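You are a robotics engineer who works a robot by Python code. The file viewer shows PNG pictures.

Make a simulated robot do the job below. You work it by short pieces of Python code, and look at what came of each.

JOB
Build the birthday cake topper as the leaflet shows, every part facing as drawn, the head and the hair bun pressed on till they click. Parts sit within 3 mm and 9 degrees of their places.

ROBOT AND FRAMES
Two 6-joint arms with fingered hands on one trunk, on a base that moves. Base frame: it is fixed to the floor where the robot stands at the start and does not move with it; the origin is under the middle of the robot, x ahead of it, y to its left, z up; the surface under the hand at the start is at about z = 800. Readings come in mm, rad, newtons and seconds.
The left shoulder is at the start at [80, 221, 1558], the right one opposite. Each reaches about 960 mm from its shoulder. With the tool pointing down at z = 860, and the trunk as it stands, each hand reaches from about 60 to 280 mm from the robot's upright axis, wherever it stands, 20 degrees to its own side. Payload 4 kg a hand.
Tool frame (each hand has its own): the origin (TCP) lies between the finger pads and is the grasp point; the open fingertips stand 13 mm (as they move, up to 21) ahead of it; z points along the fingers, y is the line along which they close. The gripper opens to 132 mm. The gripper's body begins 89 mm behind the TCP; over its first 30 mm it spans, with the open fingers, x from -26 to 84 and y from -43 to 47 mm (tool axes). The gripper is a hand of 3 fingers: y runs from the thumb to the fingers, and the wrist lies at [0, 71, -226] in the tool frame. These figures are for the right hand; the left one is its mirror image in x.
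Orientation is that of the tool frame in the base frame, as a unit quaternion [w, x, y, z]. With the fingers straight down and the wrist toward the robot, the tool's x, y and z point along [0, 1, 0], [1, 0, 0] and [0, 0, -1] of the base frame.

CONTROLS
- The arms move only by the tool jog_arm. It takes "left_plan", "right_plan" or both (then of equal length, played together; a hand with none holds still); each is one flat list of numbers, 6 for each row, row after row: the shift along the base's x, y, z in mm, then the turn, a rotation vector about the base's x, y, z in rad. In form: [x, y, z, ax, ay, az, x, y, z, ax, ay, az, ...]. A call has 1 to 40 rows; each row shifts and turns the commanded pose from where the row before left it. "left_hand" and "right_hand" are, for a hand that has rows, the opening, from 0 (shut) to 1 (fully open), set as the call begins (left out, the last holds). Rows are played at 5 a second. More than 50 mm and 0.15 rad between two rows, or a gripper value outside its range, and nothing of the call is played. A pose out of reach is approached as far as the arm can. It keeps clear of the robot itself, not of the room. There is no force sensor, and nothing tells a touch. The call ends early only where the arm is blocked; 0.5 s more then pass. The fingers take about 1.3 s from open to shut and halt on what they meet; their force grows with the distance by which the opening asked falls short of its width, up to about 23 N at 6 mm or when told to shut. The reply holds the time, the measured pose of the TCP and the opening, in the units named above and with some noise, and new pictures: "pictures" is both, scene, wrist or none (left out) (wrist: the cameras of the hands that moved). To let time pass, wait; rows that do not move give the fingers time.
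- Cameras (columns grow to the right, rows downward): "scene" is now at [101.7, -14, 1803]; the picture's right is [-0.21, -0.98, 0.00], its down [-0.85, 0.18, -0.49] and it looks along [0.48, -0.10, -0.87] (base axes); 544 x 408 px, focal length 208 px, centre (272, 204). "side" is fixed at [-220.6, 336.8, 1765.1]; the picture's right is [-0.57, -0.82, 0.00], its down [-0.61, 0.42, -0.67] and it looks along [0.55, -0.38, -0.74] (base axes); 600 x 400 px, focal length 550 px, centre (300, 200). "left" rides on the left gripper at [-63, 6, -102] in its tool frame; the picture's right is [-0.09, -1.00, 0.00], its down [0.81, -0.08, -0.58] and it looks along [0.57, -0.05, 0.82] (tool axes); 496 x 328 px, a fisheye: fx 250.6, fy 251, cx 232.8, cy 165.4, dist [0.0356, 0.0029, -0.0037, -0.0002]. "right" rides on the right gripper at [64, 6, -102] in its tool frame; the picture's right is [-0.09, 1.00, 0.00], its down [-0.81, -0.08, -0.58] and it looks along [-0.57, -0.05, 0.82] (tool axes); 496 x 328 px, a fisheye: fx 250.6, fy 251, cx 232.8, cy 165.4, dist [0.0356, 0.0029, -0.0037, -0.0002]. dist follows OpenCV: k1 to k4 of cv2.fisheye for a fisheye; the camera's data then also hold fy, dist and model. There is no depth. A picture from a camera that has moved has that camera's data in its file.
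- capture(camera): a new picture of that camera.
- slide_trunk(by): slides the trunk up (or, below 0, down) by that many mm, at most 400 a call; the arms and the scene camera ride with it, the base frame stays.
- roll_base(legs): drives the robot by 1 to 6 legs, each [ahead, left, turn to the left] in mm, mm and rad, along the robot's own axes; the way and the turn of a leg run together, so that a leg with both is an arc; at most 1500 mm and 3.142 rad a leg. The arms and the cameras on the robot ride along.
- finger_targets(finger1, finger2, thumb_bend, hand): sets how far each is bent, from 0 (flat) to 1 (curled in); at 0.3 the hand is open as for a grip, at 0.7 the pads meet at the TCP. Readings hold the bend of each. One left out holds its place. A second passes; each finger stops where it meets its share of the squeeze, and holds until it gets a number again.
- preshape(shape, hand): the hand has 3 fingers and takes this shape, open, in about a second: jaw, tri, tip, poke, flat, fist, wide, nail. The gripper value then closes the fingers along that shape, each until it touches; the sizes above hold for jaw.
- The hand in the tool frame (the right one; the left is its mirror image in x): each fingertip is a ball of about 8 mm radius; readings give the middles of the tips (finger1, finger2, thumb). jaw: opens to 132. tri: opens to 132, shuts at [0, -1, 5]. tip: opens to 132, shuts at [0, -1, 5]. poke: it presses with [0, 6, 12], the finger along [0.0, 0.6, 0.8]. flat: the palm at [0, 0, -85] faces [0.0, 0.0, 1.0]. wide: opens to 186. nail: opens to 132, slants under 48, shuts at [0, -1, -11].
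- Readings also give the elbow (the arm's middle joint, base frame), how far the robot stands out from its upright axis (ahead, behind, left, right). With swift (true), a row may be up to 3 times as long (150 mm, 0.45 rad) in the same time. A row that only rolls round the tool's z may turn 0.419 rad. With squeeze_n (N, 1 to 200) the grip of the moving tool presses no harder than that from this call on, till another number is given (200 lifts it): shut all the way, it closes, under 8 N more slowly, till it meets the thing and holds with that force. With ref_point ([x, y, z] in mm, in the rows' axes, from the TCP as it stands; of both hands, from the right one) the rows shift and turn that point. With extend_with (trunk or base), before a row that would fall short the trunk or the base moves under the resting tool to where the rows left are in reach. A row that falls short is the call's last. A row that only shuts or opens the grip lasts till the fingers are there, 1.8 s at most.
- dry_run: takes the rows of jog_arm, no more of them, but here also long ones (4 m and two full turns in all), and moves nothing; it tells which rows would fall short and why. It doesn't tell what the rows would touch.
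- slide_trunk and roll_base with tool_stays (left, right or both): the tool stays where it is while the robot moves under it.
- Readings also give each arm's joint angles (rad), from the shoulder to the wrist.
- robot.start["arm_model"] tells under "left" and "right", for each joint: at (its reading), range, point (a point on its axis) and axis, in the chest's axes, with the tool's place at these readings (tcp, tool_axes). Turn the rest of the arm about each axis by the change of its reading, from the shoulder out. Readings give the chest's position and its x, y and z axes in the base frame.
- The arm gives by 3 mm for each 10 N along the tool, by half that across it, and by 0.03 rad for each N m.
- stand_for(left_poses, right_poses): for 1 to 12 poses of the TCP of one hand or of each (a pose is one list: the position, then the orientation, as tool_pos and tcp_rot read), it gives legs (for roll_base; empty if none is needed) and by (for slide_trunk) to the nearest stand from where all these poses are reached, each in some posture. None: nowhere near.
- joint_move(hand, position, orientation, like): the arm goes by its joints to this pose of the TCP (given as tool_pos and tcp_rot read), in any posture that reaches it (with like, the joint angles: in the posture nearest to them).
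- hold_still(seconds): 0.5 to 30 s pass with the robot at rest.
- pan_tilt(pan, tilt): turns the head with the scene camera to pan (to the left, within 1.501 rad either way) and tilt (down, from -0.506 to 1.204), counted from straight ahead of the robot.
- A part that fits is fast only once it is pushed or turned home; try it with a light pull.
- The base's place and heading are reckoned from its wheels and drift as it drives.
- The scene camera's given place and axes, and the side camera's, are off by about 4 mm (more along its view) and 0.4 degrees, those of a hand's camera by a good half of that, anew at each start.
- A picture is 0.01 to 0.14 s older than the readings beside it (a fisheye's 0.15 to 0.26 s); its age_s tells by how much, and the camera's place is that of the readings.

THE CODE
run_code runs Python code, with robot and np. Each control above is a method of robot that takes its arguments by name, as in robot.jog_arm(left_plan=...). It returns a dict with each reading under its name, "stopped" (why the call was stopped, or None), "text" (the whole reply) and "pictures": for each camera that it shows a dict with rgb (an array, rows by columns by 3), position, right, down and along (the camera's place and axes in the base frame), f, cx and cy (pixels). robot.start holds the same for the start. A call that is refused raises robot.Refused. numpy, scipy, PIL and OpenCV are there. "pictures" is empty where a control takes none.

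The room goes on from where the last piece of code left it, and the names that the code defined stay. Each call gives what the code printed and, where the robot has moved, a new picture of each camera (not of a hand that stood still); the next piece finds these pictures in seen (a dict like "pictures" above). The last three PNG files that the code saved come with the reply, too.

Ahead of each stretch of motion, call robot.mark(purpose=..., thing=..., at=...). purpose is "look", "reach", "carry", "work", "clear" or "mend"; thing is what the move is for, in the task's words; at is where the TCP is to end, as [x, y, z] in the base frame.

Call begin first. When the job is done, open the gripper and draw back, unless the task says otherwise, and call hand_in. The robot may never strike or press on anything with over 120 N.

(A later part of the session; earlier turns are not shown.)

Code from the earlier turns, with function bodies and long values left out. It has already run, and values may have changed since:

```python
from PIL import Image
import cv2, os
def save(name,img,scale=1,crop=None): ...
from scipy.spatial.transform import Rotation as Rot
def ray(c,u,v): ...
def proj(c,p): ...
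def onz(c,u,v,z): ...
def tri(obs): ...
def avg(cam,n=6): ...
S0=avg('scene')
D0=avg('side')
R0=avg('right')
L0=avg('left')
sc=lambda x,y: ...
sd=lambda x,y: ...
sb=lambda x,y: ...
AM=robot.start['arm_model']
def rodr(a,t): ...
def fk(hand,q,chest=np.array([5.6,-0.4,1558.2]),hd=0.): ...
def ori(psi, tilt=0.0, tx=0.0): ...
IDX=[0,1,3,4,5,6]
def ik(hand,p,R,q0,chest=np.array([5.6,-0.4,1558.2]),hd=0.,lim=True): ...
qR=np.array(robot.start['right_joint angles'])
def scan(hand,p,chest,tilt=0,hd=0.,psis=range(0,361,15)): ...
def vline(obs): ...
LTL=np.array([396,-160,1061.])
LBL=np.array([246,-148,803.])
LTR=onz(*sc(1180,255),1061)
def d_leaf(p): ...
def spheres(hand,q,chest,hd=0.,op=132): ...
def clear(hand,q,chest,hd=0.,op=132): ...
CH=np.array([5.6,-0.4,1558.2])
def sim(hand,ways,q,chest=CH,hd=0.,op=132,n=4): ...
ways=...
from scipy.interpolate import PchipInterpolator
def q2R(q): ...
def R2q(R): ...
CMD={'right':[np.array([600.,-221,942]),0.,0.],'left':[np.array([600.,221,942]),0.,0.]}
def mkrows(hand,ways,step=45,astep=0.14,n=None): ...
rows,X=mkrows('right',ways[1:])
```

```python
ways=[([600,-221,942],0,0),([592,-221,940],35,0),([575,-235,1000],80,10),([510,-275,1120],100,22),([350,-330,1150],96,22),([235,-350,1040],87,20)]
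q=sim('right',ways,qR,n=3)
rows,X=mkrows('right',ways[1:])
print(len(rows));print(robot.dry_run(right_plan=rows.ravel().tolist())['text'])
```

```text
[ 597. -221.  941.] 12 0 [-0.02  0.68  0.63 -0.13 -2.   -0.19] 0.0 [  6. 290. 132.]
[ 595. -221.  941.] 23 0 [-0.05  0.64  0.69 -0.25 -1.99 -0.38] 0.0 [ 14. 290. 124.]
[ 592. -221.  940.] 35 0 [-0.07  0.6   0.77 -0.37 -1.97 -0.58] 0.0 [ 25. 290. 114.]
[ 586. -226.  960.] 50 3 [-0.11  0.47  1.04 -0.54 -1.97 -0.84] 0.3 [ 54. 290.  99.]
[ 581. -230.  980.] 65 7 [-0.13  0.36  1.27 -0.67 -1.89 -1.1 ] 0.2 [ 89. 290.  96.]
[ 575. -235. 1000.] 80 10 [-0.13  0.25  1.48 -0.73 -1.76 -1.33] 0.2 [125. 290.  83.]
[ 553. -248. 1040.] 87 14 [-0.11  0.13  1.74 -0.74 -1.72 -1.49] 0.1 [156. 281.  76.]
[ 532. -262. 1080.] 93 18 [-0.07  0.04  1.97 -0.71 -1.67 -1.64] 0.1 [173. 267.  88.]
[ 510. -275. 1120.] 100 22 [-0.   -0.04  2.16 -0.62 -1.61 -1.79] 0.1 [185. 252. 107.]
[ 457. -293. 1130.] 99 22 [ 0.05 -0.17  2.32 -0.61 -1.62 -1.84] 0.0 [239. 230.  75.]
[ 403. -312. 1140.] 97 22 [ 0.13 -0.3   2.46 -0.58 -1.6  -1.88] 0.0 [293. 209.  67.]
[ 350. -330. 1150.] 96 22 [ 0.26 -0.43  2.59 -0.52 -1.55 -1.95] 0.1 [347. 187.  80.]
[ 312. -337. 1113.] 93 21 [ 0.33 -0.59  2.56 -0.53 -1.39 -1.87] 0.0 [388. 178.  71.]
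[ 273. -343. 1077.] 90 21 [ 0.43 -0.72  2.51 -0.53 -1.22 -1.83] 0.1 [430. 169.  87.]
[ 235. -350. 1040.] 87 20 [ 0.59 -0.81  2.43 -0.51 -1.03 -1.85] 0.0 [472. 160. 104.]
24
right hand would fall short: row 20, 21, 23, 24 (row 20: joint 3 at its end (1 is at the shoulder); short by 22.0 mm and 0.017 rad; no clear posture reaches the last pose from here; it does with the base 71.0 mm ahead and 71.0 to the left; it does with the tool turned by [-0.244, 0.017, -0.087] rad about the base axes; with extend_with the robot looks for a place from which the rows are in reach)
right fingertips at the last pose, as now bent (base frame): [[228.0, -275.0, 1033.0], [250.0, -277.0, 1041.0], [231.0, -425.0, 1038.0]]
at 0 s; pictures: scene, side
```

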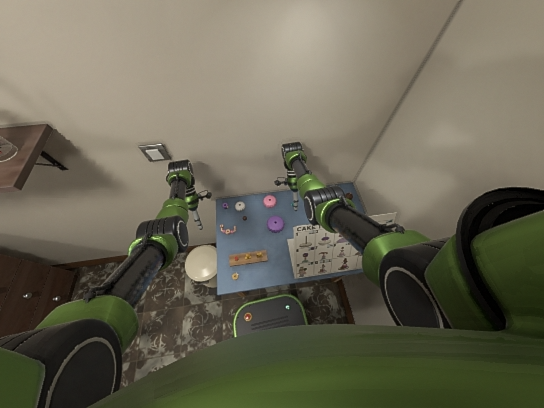

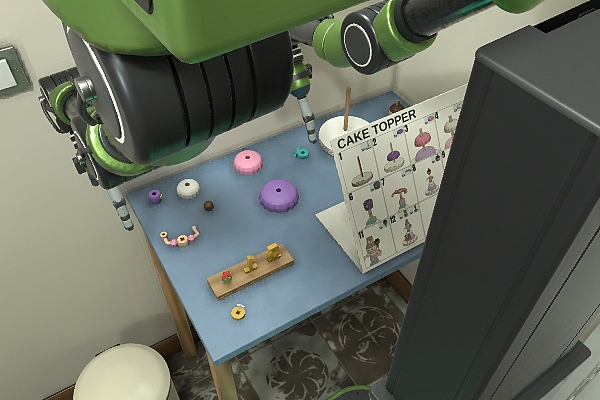

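```python
ways=[([600,-221,942],0,0),([592,-221,940],35,0),([575,-240,1000],80,8),([510,-295,1115],100,12),([370,-360,1125],98,10),([215,-380,1020],87,8)]
q=sim('right',ways,qR,n=3)
rows,X=mkrows('right',ways[1:])
print(len(rows));print(robot.dry_run(right_plan=rows.ravel().tolist())['text'])
```

```text
[ 597. -221.  941.] 12 0 [-0.02  0.68  0.63 -0.13 -2.   -0.19] 0.0 [  6. 290. 132.]
[ 595. -221.  941.] 23 0 [-0.05  0.64  0.69 -0.25 -1.99 -0.38] 0.0 [ 14. 290. 124.]
[ 592. -221.  940.] 35 0 [-0.07  0.6   0.77 -0.37 -1.97 -0.58] 0.0 [ 25. 290. 114.]
[ 586. -227.  960.] 50 3 [-0.1   0.48  1.03 -0.54 -1.97 -0.85] 0.2 [ 52. 290. 100.]
[ 581. -234.  980.] 65 5 [-0.12  0.37  1.26 -0.66 -1.9  -1.11] 0.2 [ 84. 290.  98.]
[ 575. -240. 1000.] 80 8 [-0.12  0.26  1.46 -0.72 -1.77 -1.36] 0.2 [119. 290.  87.]
[ 553. -258. 1038.] 87 9 [-0.08  0.18  1.69 -0.73 -1.76 -1.56] 0.1 [147. 271.  86.]
[ 532. -277. 1077.] 93 11 [-0.03  0.11  1.89 -0.7  -1.74 -1.75] 0.0 [170. 252. 101.]
[ 510. -295. 1115.] 100 12 [ 0.03  0.06  2.07 -0.65 -1.72 -1.94] 0.1 [184. 233. 106.]
[ 463. -317. 1118.] 99 11 [ 0.1  -0.04  2.19 -0.63 -1.73 -2.  ] 0.0 [230. 209.  72.]
[ 417. -338. 1122.] 99 11 [ 0.19 -0.14  2.31 -0.6  -1.71 -2.07] 0.0 [276. 184.  51.]
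[ 370. -360. 1125.] 98 10 [ 0.3  -0.24  2.41 -0.56 -1.67 -2.15] 0.0 [322. 160.  52.]
[ 318. -367. 1090.] 94 9 [ 0.38 -0.41  2.42 -0.55 -1.54 -2.09] 0.1 [375. 149.  49.]
[ 267. -373. 1055.] 91 9 [ 0.5  -0.56  2.41 -0.54 -1.38 -2.05] 0.1 [425. 139.  79.]
[ 215. -380. 1020.] 87 8 [ 0.68 -0.68  2.36 -0.52 -1.18 -2.08] 0.0 [474. 129. 110.]
23
right hand would fall short: row 21, 22, 23 (row 21: the arm would meet the robot's body; short by 27.0 mm and 0.035 rad; no clear posture reaches the last pose from here; it does with the base 100.0 mm ahead and 0.0 to the left; it does with the tool turned by [-0.524, 0.035, -0.07] rad about the base axes; with extend_with the robot looks for a place from which the rows are in reach)
right fingertips at the last pose, as now bent (base frame): [[206.0, -305.0, 1015.0], [230.0, -307.0, 1018.0], [210.0, -455.0, 1018.0]]
at 0 s; pictures: scene, side
```

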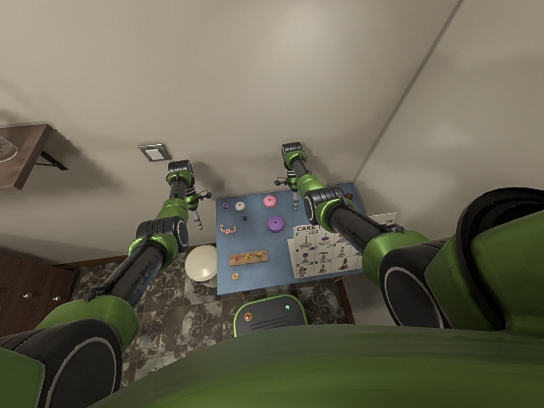

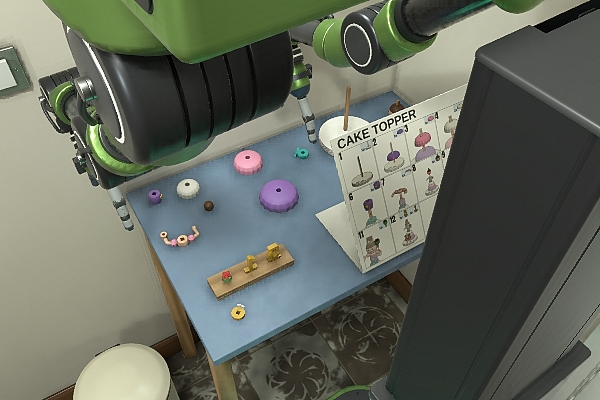

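```python
base=[([592,-221,940],35,0),([575,-240,1000],80,8),([510,-295,1115],100,12),([370,-350,1130],98,10)]
for end in [([240,-340,1020],85,5),([250,-380,1030],85,5),([250,-420,1030],87,8),([240,-460,1020],87,8),([230,-400,1010],87,0),([260,-380,1050],80,8)]:
    rows,X=mkrows('right',base+[end])
    q=qR
    for x in X: q,e=ik('right',x[:3],ori(x[3],x[4]),q)
    print(end,fk('right',q)[2][3].round(),clear('right',q,CH),robot.dry_run(right_plan=rows.ravel().tolist())['text'][:150])
```

```text
([240, -340, 1020], 85, 5) [-101. -163. 1233.] [442. 170.  90.] right hand would fall short: row 21, 22, 23 (row 21: the arm would meet the robot's body; short by 6.0 mm and 0.0 rad; no clear posture reaches the la
([250, -380, 1030], 85, 5) [ -62. -141. 1219.] [429. 131.  84.] right hand would fall short: row 22, 23 (row 22: the arm would meet the robot's body; short by 34.0 mm and 0.052 rad; no clear posture reaches the las
([250, -420, 1030], 87, 8) [ -32. -120. 1213.] [437.  91.  83.] right hand would fall short: row 22, 23 (row 22: the arm would meet the robot's body; short by 28.0 mm and 0.035 rad; no clear posture reaches the las
([240, -460, 1020], 87, 8) [   1. -119. 1205.] [445.  50.  84.] right hand would fall short: row 23, 24 (row 23: the arm would meet the robot's body; short by 19.0 mm and 0.017 rad; the last pose is in reach with t
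([230, -400, 1010], 87, 0) [ -47. -131. 1215.] [431. 110.  91.] right hand would fall short: row 22, 23 (row 22: the arm would meet the robot's body; short by 47.0 mm and 0.07 rad; no clear posture reaches the last
([260, -380, 1050], 80, 8) [ -59. -148. 1216.] [425. 132.  80.] right hand would fall short: row 21, 22 (row 21: the arm would meet the robot's body; short by 15.0 mm and 0.035 rad; no clear posture reaches the las
at 0 s; pictures: scene, side
```

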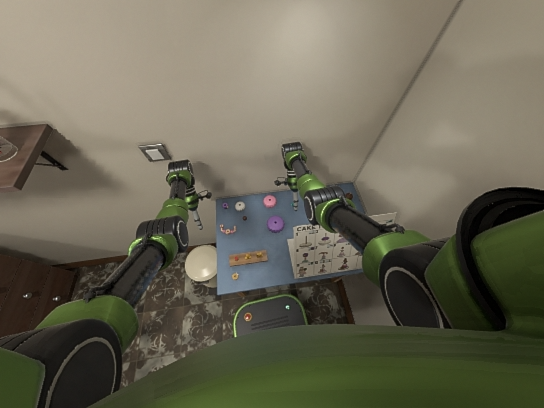

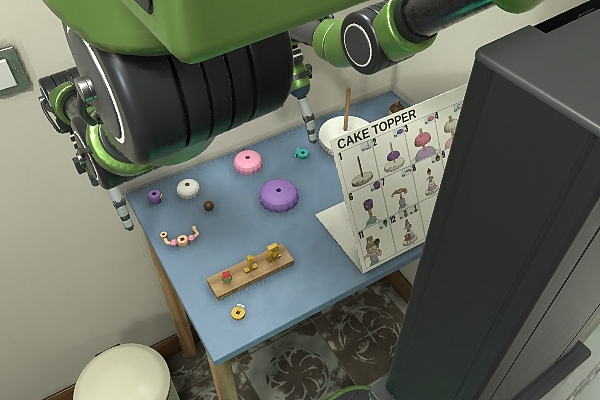

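```python
CMD={'right':np.array([600.,-221,942,0,0,0]),'left':np.array([600.,221,942,0,0,0])}
def W6(w): 
    w=list(w); return np.r_[w,[0]*(6-len(w))].astype(float)
def mkrows(hand,ways,step=45,astep=0.14,n=None,start=None):
    W=np.array([CMD[hand] if start is None else W6(start)]+[W6(w) for w in ways],float)
    seg=[max(np.linalg.norm(b[:3]-a[:3])/step,np.radians(np.linalg.norm(b[3:]-a[3:]))/astep,1e-3) for a,b in zip(W[:-1],W[1:])]
    T=np.r_[0,np.cumsum(seg)]
    if len(W)>2: f=PchipInterpolator(T,W)
    else: f=lambda t:W[0]+(W[1]-W[0])*np.asarray(t)[:,None]/T[-1]
    N=n or max(1,int(np.ceil(T[-1]-1e-6)))
    while True:
        X=f(np.linspace(0,T[-1],N+1));rows=[]
        for a,b in zip(X[:-1],X[1:]):
            rows.append(np.r_[b[:3]-a[:3],Rot.from_matrix(ori(*b[3:])@ori(*a[3:]).T).as_rotvec()])
        rows=np.array(rows)
        if np.linalg.norm(rows[:,:3],axis=1).max()<49.5 and np.linalg.norm(rows[:,3:],axis=1).max()<0.149: return rows,X
        N+=1
def check(hand,X,q,chest,hd=0.,op=132,verbose=False):
    cs=[];es=[]
    for x in X:
        q,e=ik(hand,x[:3],ori(*x[3:]),q,chest,hd);c=clear(hand,q,chest,hd,op);cs.append(c);es.append(e)
        if verbose: print(x.round(),q[IDX],round(e,1),c)
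    return q,np.min(cs,0),round(max(es),1)
base=[(592,-221,940,35,0),(575,-240,1000,80,8),(510,-295,1110,98,12,8),(380,-380,1135,96,10,20)]
for end in [(235,-410,1040,87,8,25),(240,-430,1050,87,10,30),(235,-390,1030,87,8,25)]:
    rows,X=mkrows('right',base+[end])
    q,c,e=check('right',X[3:],qR,CH)
    print(end,len(rows),fk('right',q)[2][3].round(),c,e,robot.dry_run(right_plan=rows.ravel().tolist())['text'][:150])
```

```text
(235, -410, 1040, 87, 8, 25) 23 [-117. -181. 1240.] [ 12. 107.  39.] 0.2 every row is in reach
right fingertips at the last pose, as now bent (base frame): [[230.0, -345.0, 1005.0], [254.0, -346.0, 1008.0], [226.0, -479.0, 
(240, -430, 1050, 87, 10, 30) 23 [-112. -175. 1238.] [12. 90. 39.] 0.2 every row is in reach
right fingertips at the last pose, as now bent (base frame): [[237.0, -368.0, 1009.0], [261.0, -369.0, 1013.0], [229.0, -497.0, 
(235, -390, 1030, 87, 8, 25) 23 [-122. -209. 1241.] [ 12. 127.  39.] 0.2 every row is in reach
right fingertips at the last pose, as now bent (base frame): [[230.0, -325.0, 995.0], [254.0, -326.0, 998.0], [226.0, -459.0, 10
at 0 s; pictures: scene, side
```

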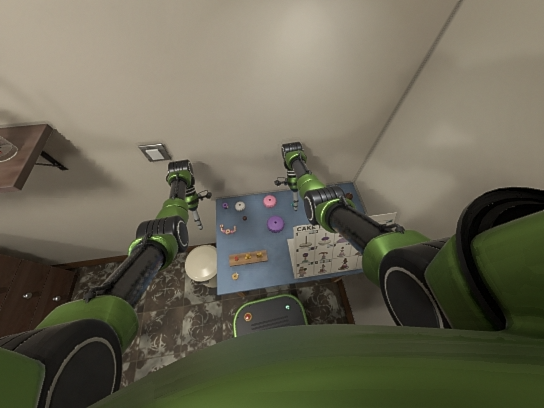

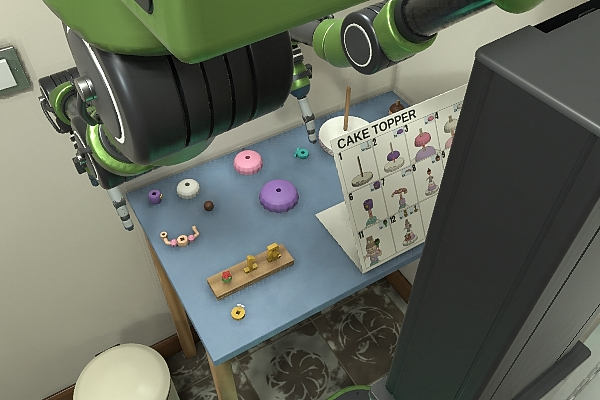

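```python
LAST=dict(robot.start)
def rd(r,hand='right'):
    R=q2R(r[hand+'_tcp_rot']);c=CMD[hand]
    print('t',r['clock'],'stop',r['stopped'],'pos',r[hand+'_tool_pos'],'dpos',np.array(r[hand+'_tool_pos'])-c[:3],'drot',np.degrees(Rot.from_matrix(R@ori(*c[3:]).T).as_rotvec()),'open',r[hand+'_opening'],'chest',r['chest position'],'q',np.round(r[hand+'_joint angles'],2)[IDX])
def go(ways,hand='right',grip=None,step=45,astep=0.14,n=None,sq=None,extra=0,**kw):
    global LAST
    rows,X=mkrows(hand,ways,step,astep,n)
    if extra: rows=np.vstack([rows,np.zeros((extra,6))])
    a={hand+'_plan':rows.ravel().tolist()}
    if grip is not None: a[hand+'_hand']=float(grip)
    if sq is not None: a['squeeze_n']=sq
    r=robot.jog_arm(**a,**kw);LAST=r
    CMD[hand]=X[-1].copy()
    rd(r,hand)
    if r['stopped']: print(r['text'])
    return r
def snap(cam='right',n=5):
    rs=[robot.capture(camera=cam) for i in range(n+1)][1:]
    ps=[r['pictures'][cam] for r in rs]
    c=dict(ps[-1]); c['rgb']=np.mean([p['rgb'].astype(float) for p in ps],0).round().astype(np.uint8)
    for k in ['position','right','down','along']: c[k]=np.mean([p[k] for p in ps],0)
    c['sd']=np.std([p['position'] for p in ps],0)
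    if cam in('left','right') and cam+'_tool_pos' in rs[0]:
        c['tcp']=np.mean([r[cam+'_tool_pos'] for r in rs],0)
        c['R']=Rot.from_matrix([q2R(r[cam+'_tcp_rot']) for r in rs]).mean().as_matrix()
        c['tips']=np.mean([r[cam+'_fingertips'] for r in rs],0)
    return c
R0=snap();print(R0['sd'],R0.get('tcp'))
robot.mark(purpose='look',thing='leaflet',at=[235,-410,1040])
go([(592,-221,940,35,0),(575,-240,1000,80,8),(510,-295,1110,98,12,8)])
R1=snap();S1=snap('scene');D1=snap('side')
save('a.png',R1['rgb'],3)
```

```text
[0. 0. 0.] None
t 4.3 stop None pos [509.0, -295.8, 1113.0] dpos [-1.  -0.8  3. ] drot [0.08 0.11 0.13] open 131.8 chest [4.2, 1.0, 1559.4] q [-0.05  0.04  2.05 -0.83 -1.72 -1.86]
at 4 s; pictures: scene, right, side, a.png
```

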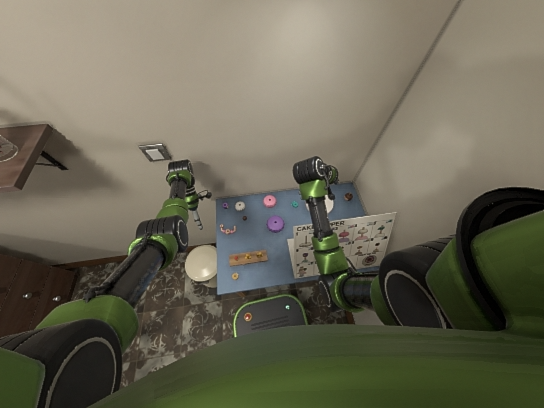

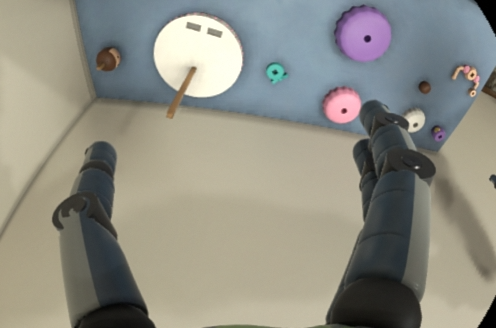

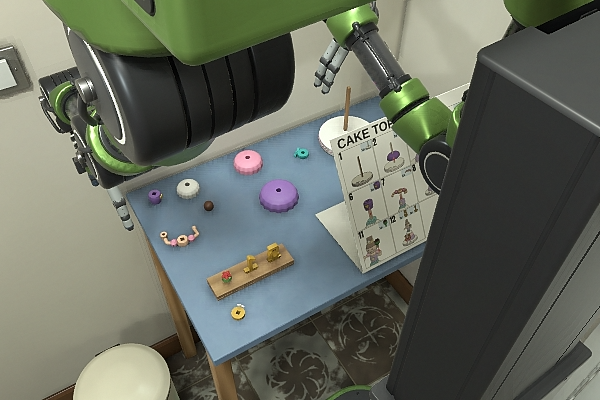

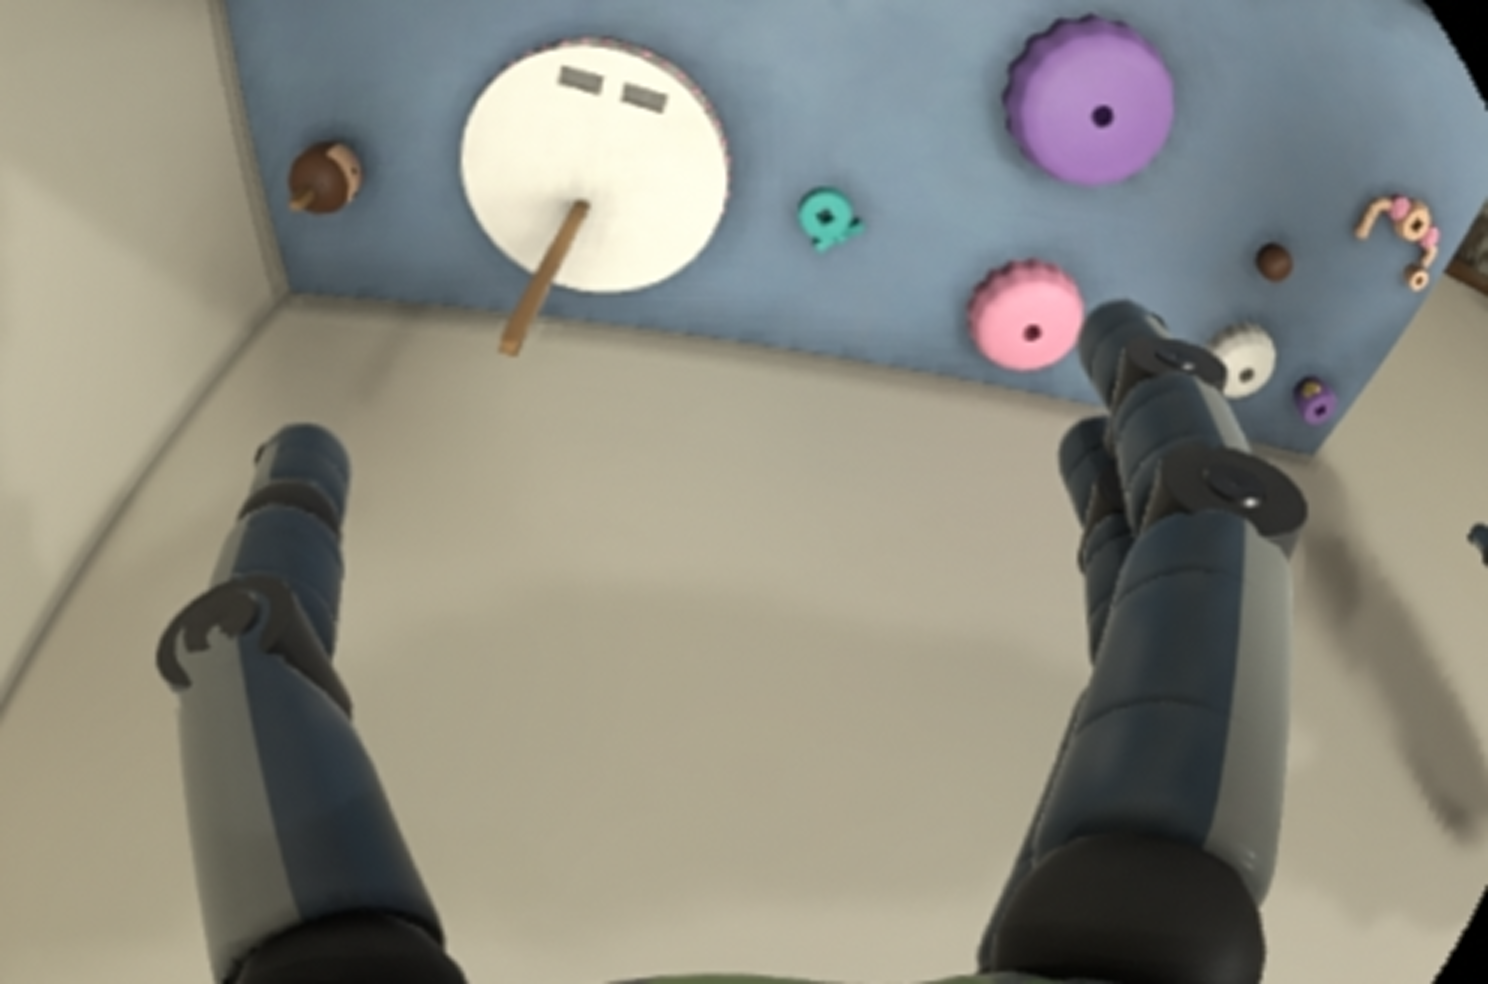

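```python
print(robot.capture(camera='right').keys())
R1['read']=LAST
go([(380,-380,1137,96,10,20),(235,-410,1040,87,8,25)])
R2=snap(n=8);R2['read']=LAST;S2=snap('scene');D2=snap('side')
save('a.png',R2['rgb'][::-1,::-1],3)
def rect(c,O,U,V,w,h,s):
    a,b=np.meshgrid(np.arange(int(w*s))/s,np.arange(int(h*s))/s)
    uv=proj(c,O+a[...,None]*U+b[...,None]*V).astype(np.float32)
    return cv2.remap(c['rgb'],uv[...,0],uv[...,1],cv2.INTER_CUBIC)
U=(LTR-LTL)/np.linalg.norm(LTR-LTL);V=(LBL-LTL)/np.linalg.norm(LBL-LTL)
Image.fromarray(rect(R2,LTL-10*U-10*V,U,V,440,320,3.5)).save('b.png')
```

```text
dict_keys(['stopped', 'text', 'taken', 'pictures'])
t 6.7 stop None pos [234.0, -411.4, 1042.7] dpos [-1.  -1.4  2.7] drot [ 0.18 -0.36 -0.19] open 131.8 chest [2.3, 1.1, 1559.5] q [ 0.22 -0.68  2.28 -1.12 -1.38 -1.54]
at 7 s; pictures: scene, right, side, a.png, b.png
```

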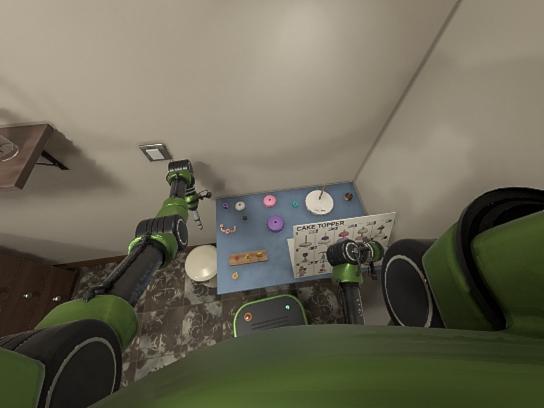

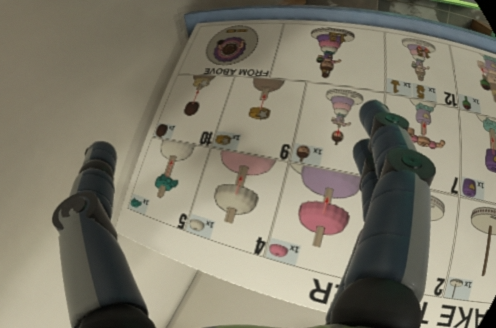

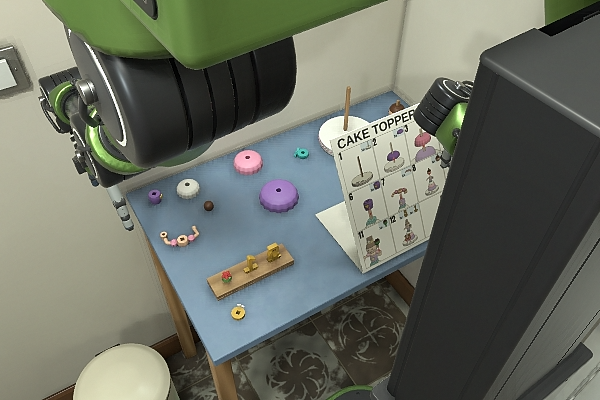

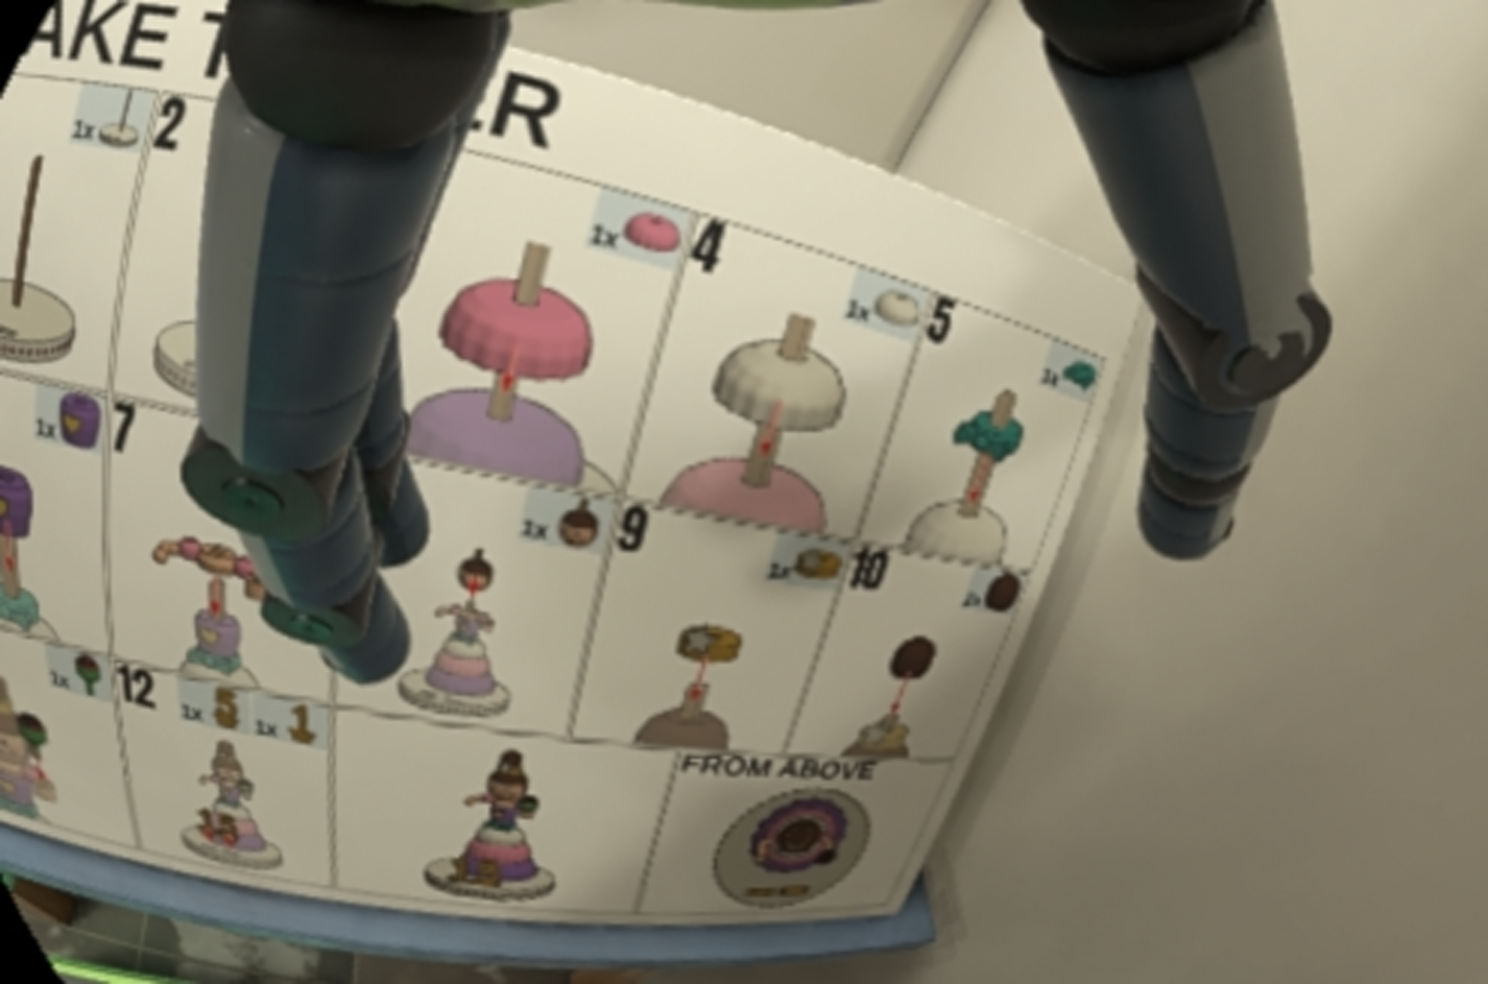

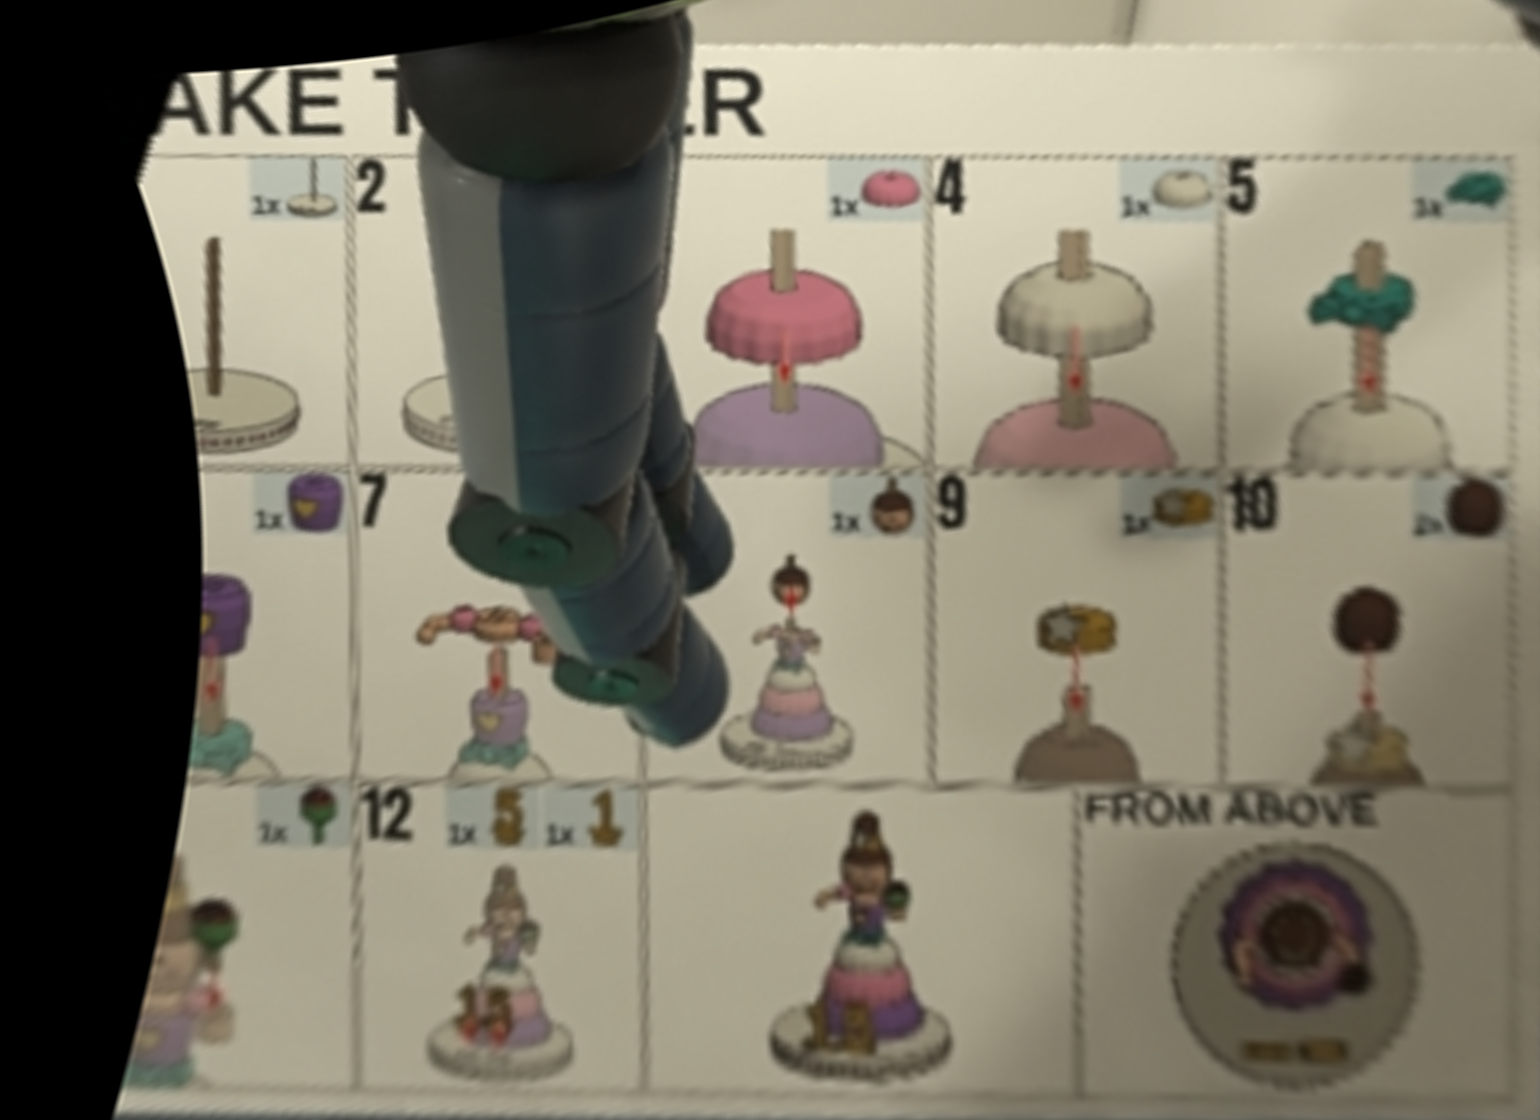

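```python
R2=snap(n=14);R2['read']=LAST
def enh(im):
    im=im.astype(float);lo,hi=np.percentile(im,0.5),np.percentile(im,99.5)
    return (255*np.clip((im-lo)/(hi-lo),0,1)**0.75).astype(np.uint8)
O=LTL-10*U-10*V
Image.fromarray(enh(rect(R2,O+100*U+222*V,U,V,190,92,8))).save('a.png')
Image.fromarray(enh(rect(R2,O+305*U+222*V,U,V,130,92,8))).save('b.png')
Image.fromarray(enh(rect(R2,O+265*U+40*V,U,V,170,190,6))).save('c.png')
```

```text
at 7 s; pictures: a.png, b.png, c.png
```

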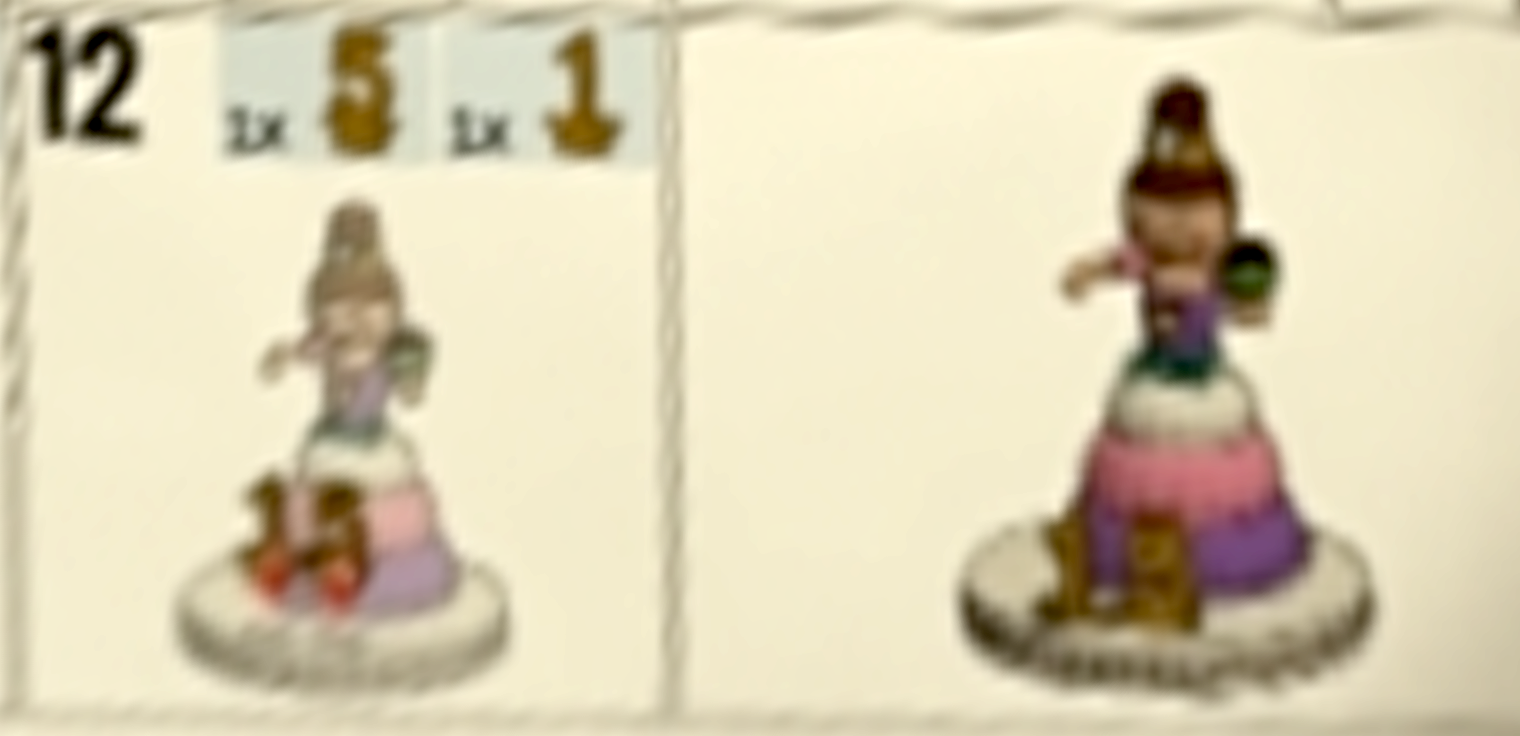

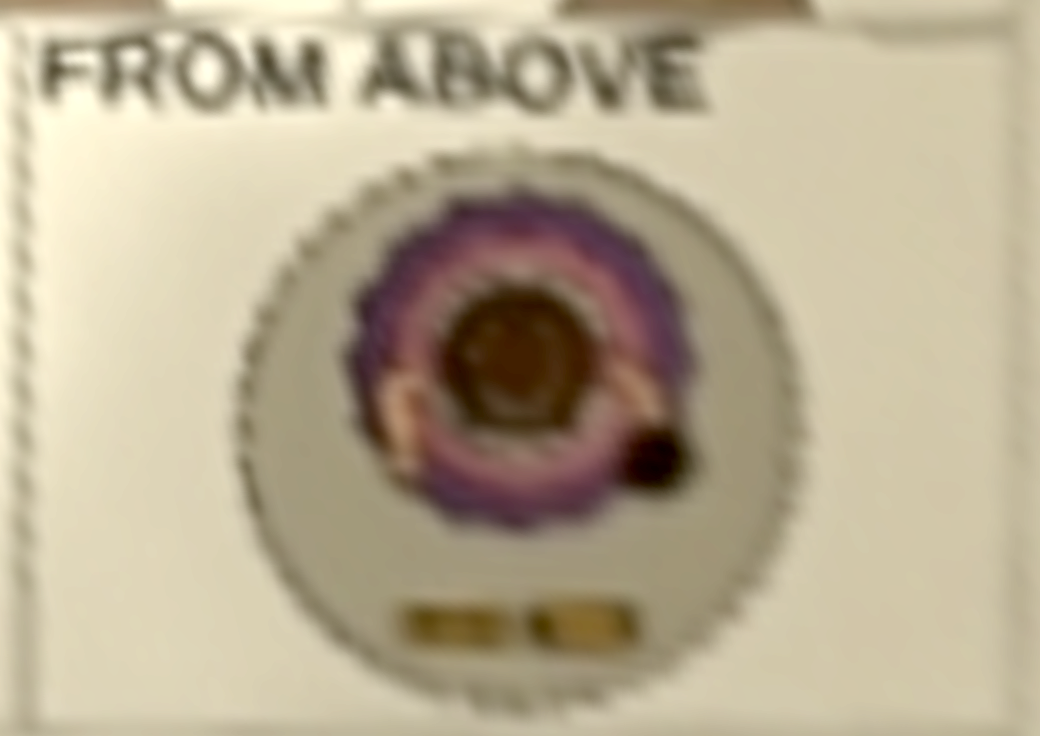

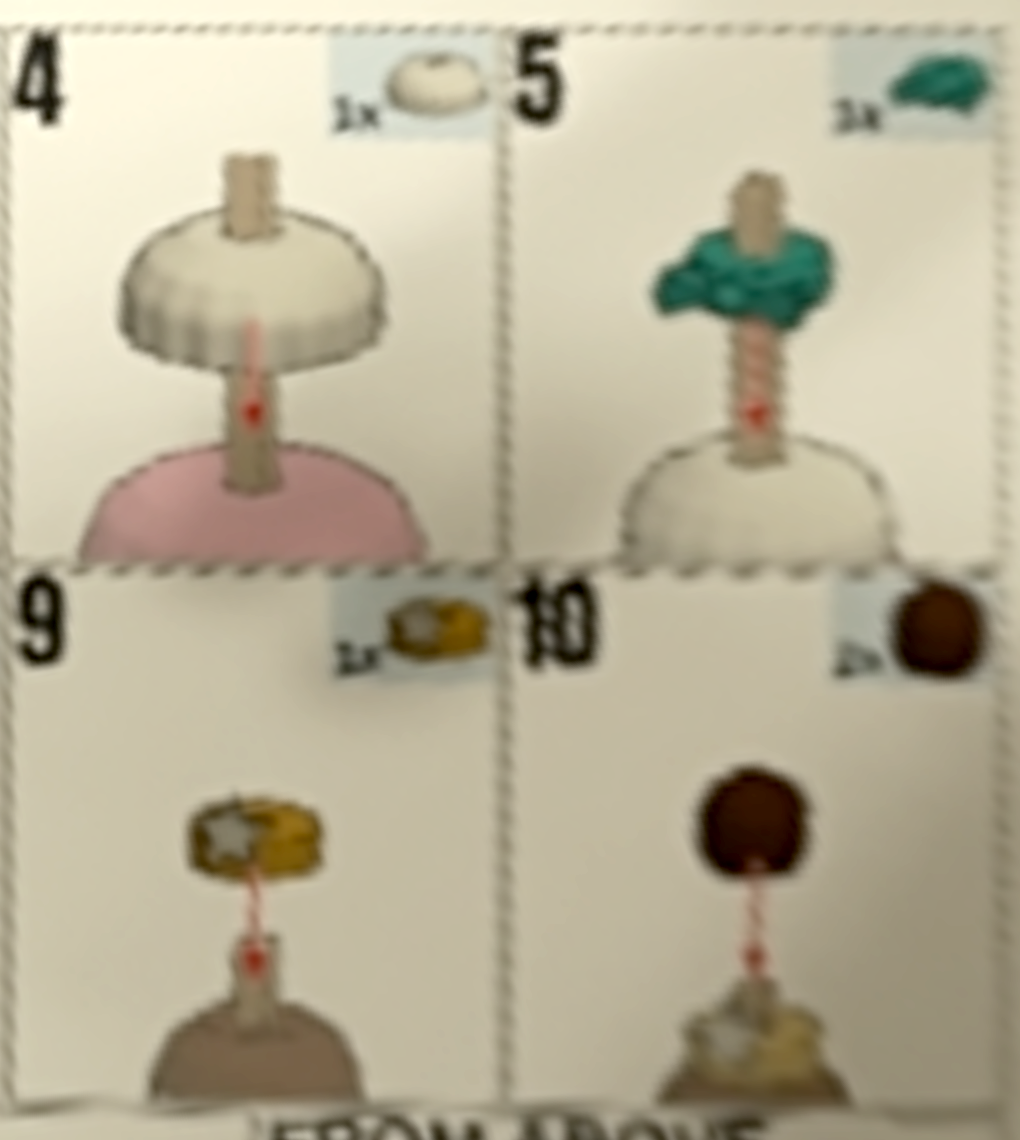

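```python
def top(c,ctr,w,s,grid=10,name=None,gam=None):
    # view from above: up = +x, right = -y
    O=np.array(ctr,float)+[w/2,w/2,0]
    im=rect(c,O,np.array([0,-1.,0]),np.array([-1.,0,0]),w,w,s).copy()
    if gam: im=enh(im)
    if grid:
        for g in np.arange(np.ceil((ctr[0]-w/2)/grid)*grid,ctr[0]+w/2,grid):
            v=int(round((O[0]-g)*s));cv2.line(im,(0,v),(8,v),(255,255,0),1);cv2.putText(im,'%d'%g,(10,v+4),0,0.38,(255,255,0),1)
            for h in np.arange(np.ceil((ctr[1]-w/2)/grid)*grid,ctr[1]+w/2,grid):
                u=int(round((O[1]-h)*s));cv2.circle(im,(u,v),1,(255,0,0),-1)
        for h in np.arange(np.ceil((ctr[1]-w/2)/grid)*grid,ctr[1]+w/2,grid):
            u=int(round((O[1]-h)*s));cv2.line(im,(u,0),(u,8),(255,255,0),1);cv2.putText(im,'%d'%h,(u-14,20),0,0.38,(255,255,0),1)
    return im
def sv(name,ims,cols=None):
    cols=cols or len(ims);h=max(i.shape[0] for i in ims);w=max(i.shape[1] for i in ims);rows=-(-len(ims)//cols)
    o=np.zeros((h*rows,w*cols,3),np.uint8)
    for k,i in enumerate(ims): o[(k//cols)*h:(k//cols)*h+i.shape[0],(k%cols)*w:(k%cols)*w+i.shape[1]]=i
    Image.fromarray(o).save(name)
t3=lambda c,x,y:(c,(x+.5)/3-.5,(y+.5)/3-.5)
print('rodtop',tri([t3(R0,793,941),t3(R1,509,350)]))
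print('rodbot',tri([t3(R0,769,637),t3(R1,582,206)]))
print('slot1',tri([t3(R0,605,585),t3(R1,644,98)]))
print('slot2',tri([t3(R0,597,642),t3(R1,581,80)]))
print('teal',tri([t3(R0,752,332),t3(R1,825,216)]))
print('peg',tri([t3(R0,742,884),t3(R1,294,207)]))
print('corner',tri([t3(R0,893,843),t3(R1,289,293)]))
print('purple',tri([t3(R1,1102,116),sd(843,350),sc(453,315)]))
print('pink',tri([t3(R1,1032,333),sd(688,187),sc(419,179)]))
print('white',tri([t3(R1,1247,375),sd(386,321),sc(238,209)]))
sv('a.png',[top(R0,(595,-380,820),180,4,20),top(R1,(595,-380,820),180,4,20)])
sv('b.png',[top(R0,(615,-248,812),60,10),top(R1,(615,-248,812),60,10)])
def zoom(c,p,r=30,s=8):
    u,v=proj(c,p);M=np.array([[1/s,0,u-r],[0,1/s,v-r]])
    return cv2.warpAffine(c['rgb'],M,(int(2*r*s),int(2*r*s)),flags=cv2.INTER_CUBIC|cv2.WARP_INVERSE_MAP)
sv('c.png',[zoom(D2,(385,40,835),20,12),zoom(D2,(385,-20,835),20,12),zoom(D2,(313,117,808),20,12),zoom(R0,(593,-538,830),20,12),zoom(R1,(593,-538,830),20,12),zoom(R1,(686,122,815),20,12)],3)
```

```text
rodtop (array([ 613.25, -393.16,  952.84]), [[0.5, 0.4], [0.1, -0.5]])
rodbot (array([ 613.81, -394.35,  815.37]), [[0.2, 0.1], [0.1, -0.1]])
slot1 (array([ 548.41, -357.37,  816.  ]), [[0.3, 0.2], [0.2, -0.2]])
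slot2 (array([ 539.09, -389.93,  816.31]), [[0.3, 0.2], [0.2, -0.3]])
teal (array([ 614.32, -257.98,  805.2 ]), [[0.1, 0.1], [0.1, -0.1]])
peg (array([ 592.82, -555.23,  853.92]), [[0.6, 0.5], [0.2, -0.7]])
corner (array([ 693.6 , -631.11,  795.05]), [[0.0, -0.0], [-0.0, -0.0]])
purple (array([ 529.55, -123.39,  824.71]), [[1.1, 3.2], [1.4, 1.1], [0.2, 0.1]])
pink (array([ 670.78, -122.17,  819.95]), [[0.2, 2.4], [0.9, 1.1], [0.0, 0.2]])
white (array([675.17,  43.48, 817.84]), [[0.1, 2.2], [0.7, 1.2], [0.1, 0.2]])
at 7 s; pictures: a.png, b.png, c.png
```

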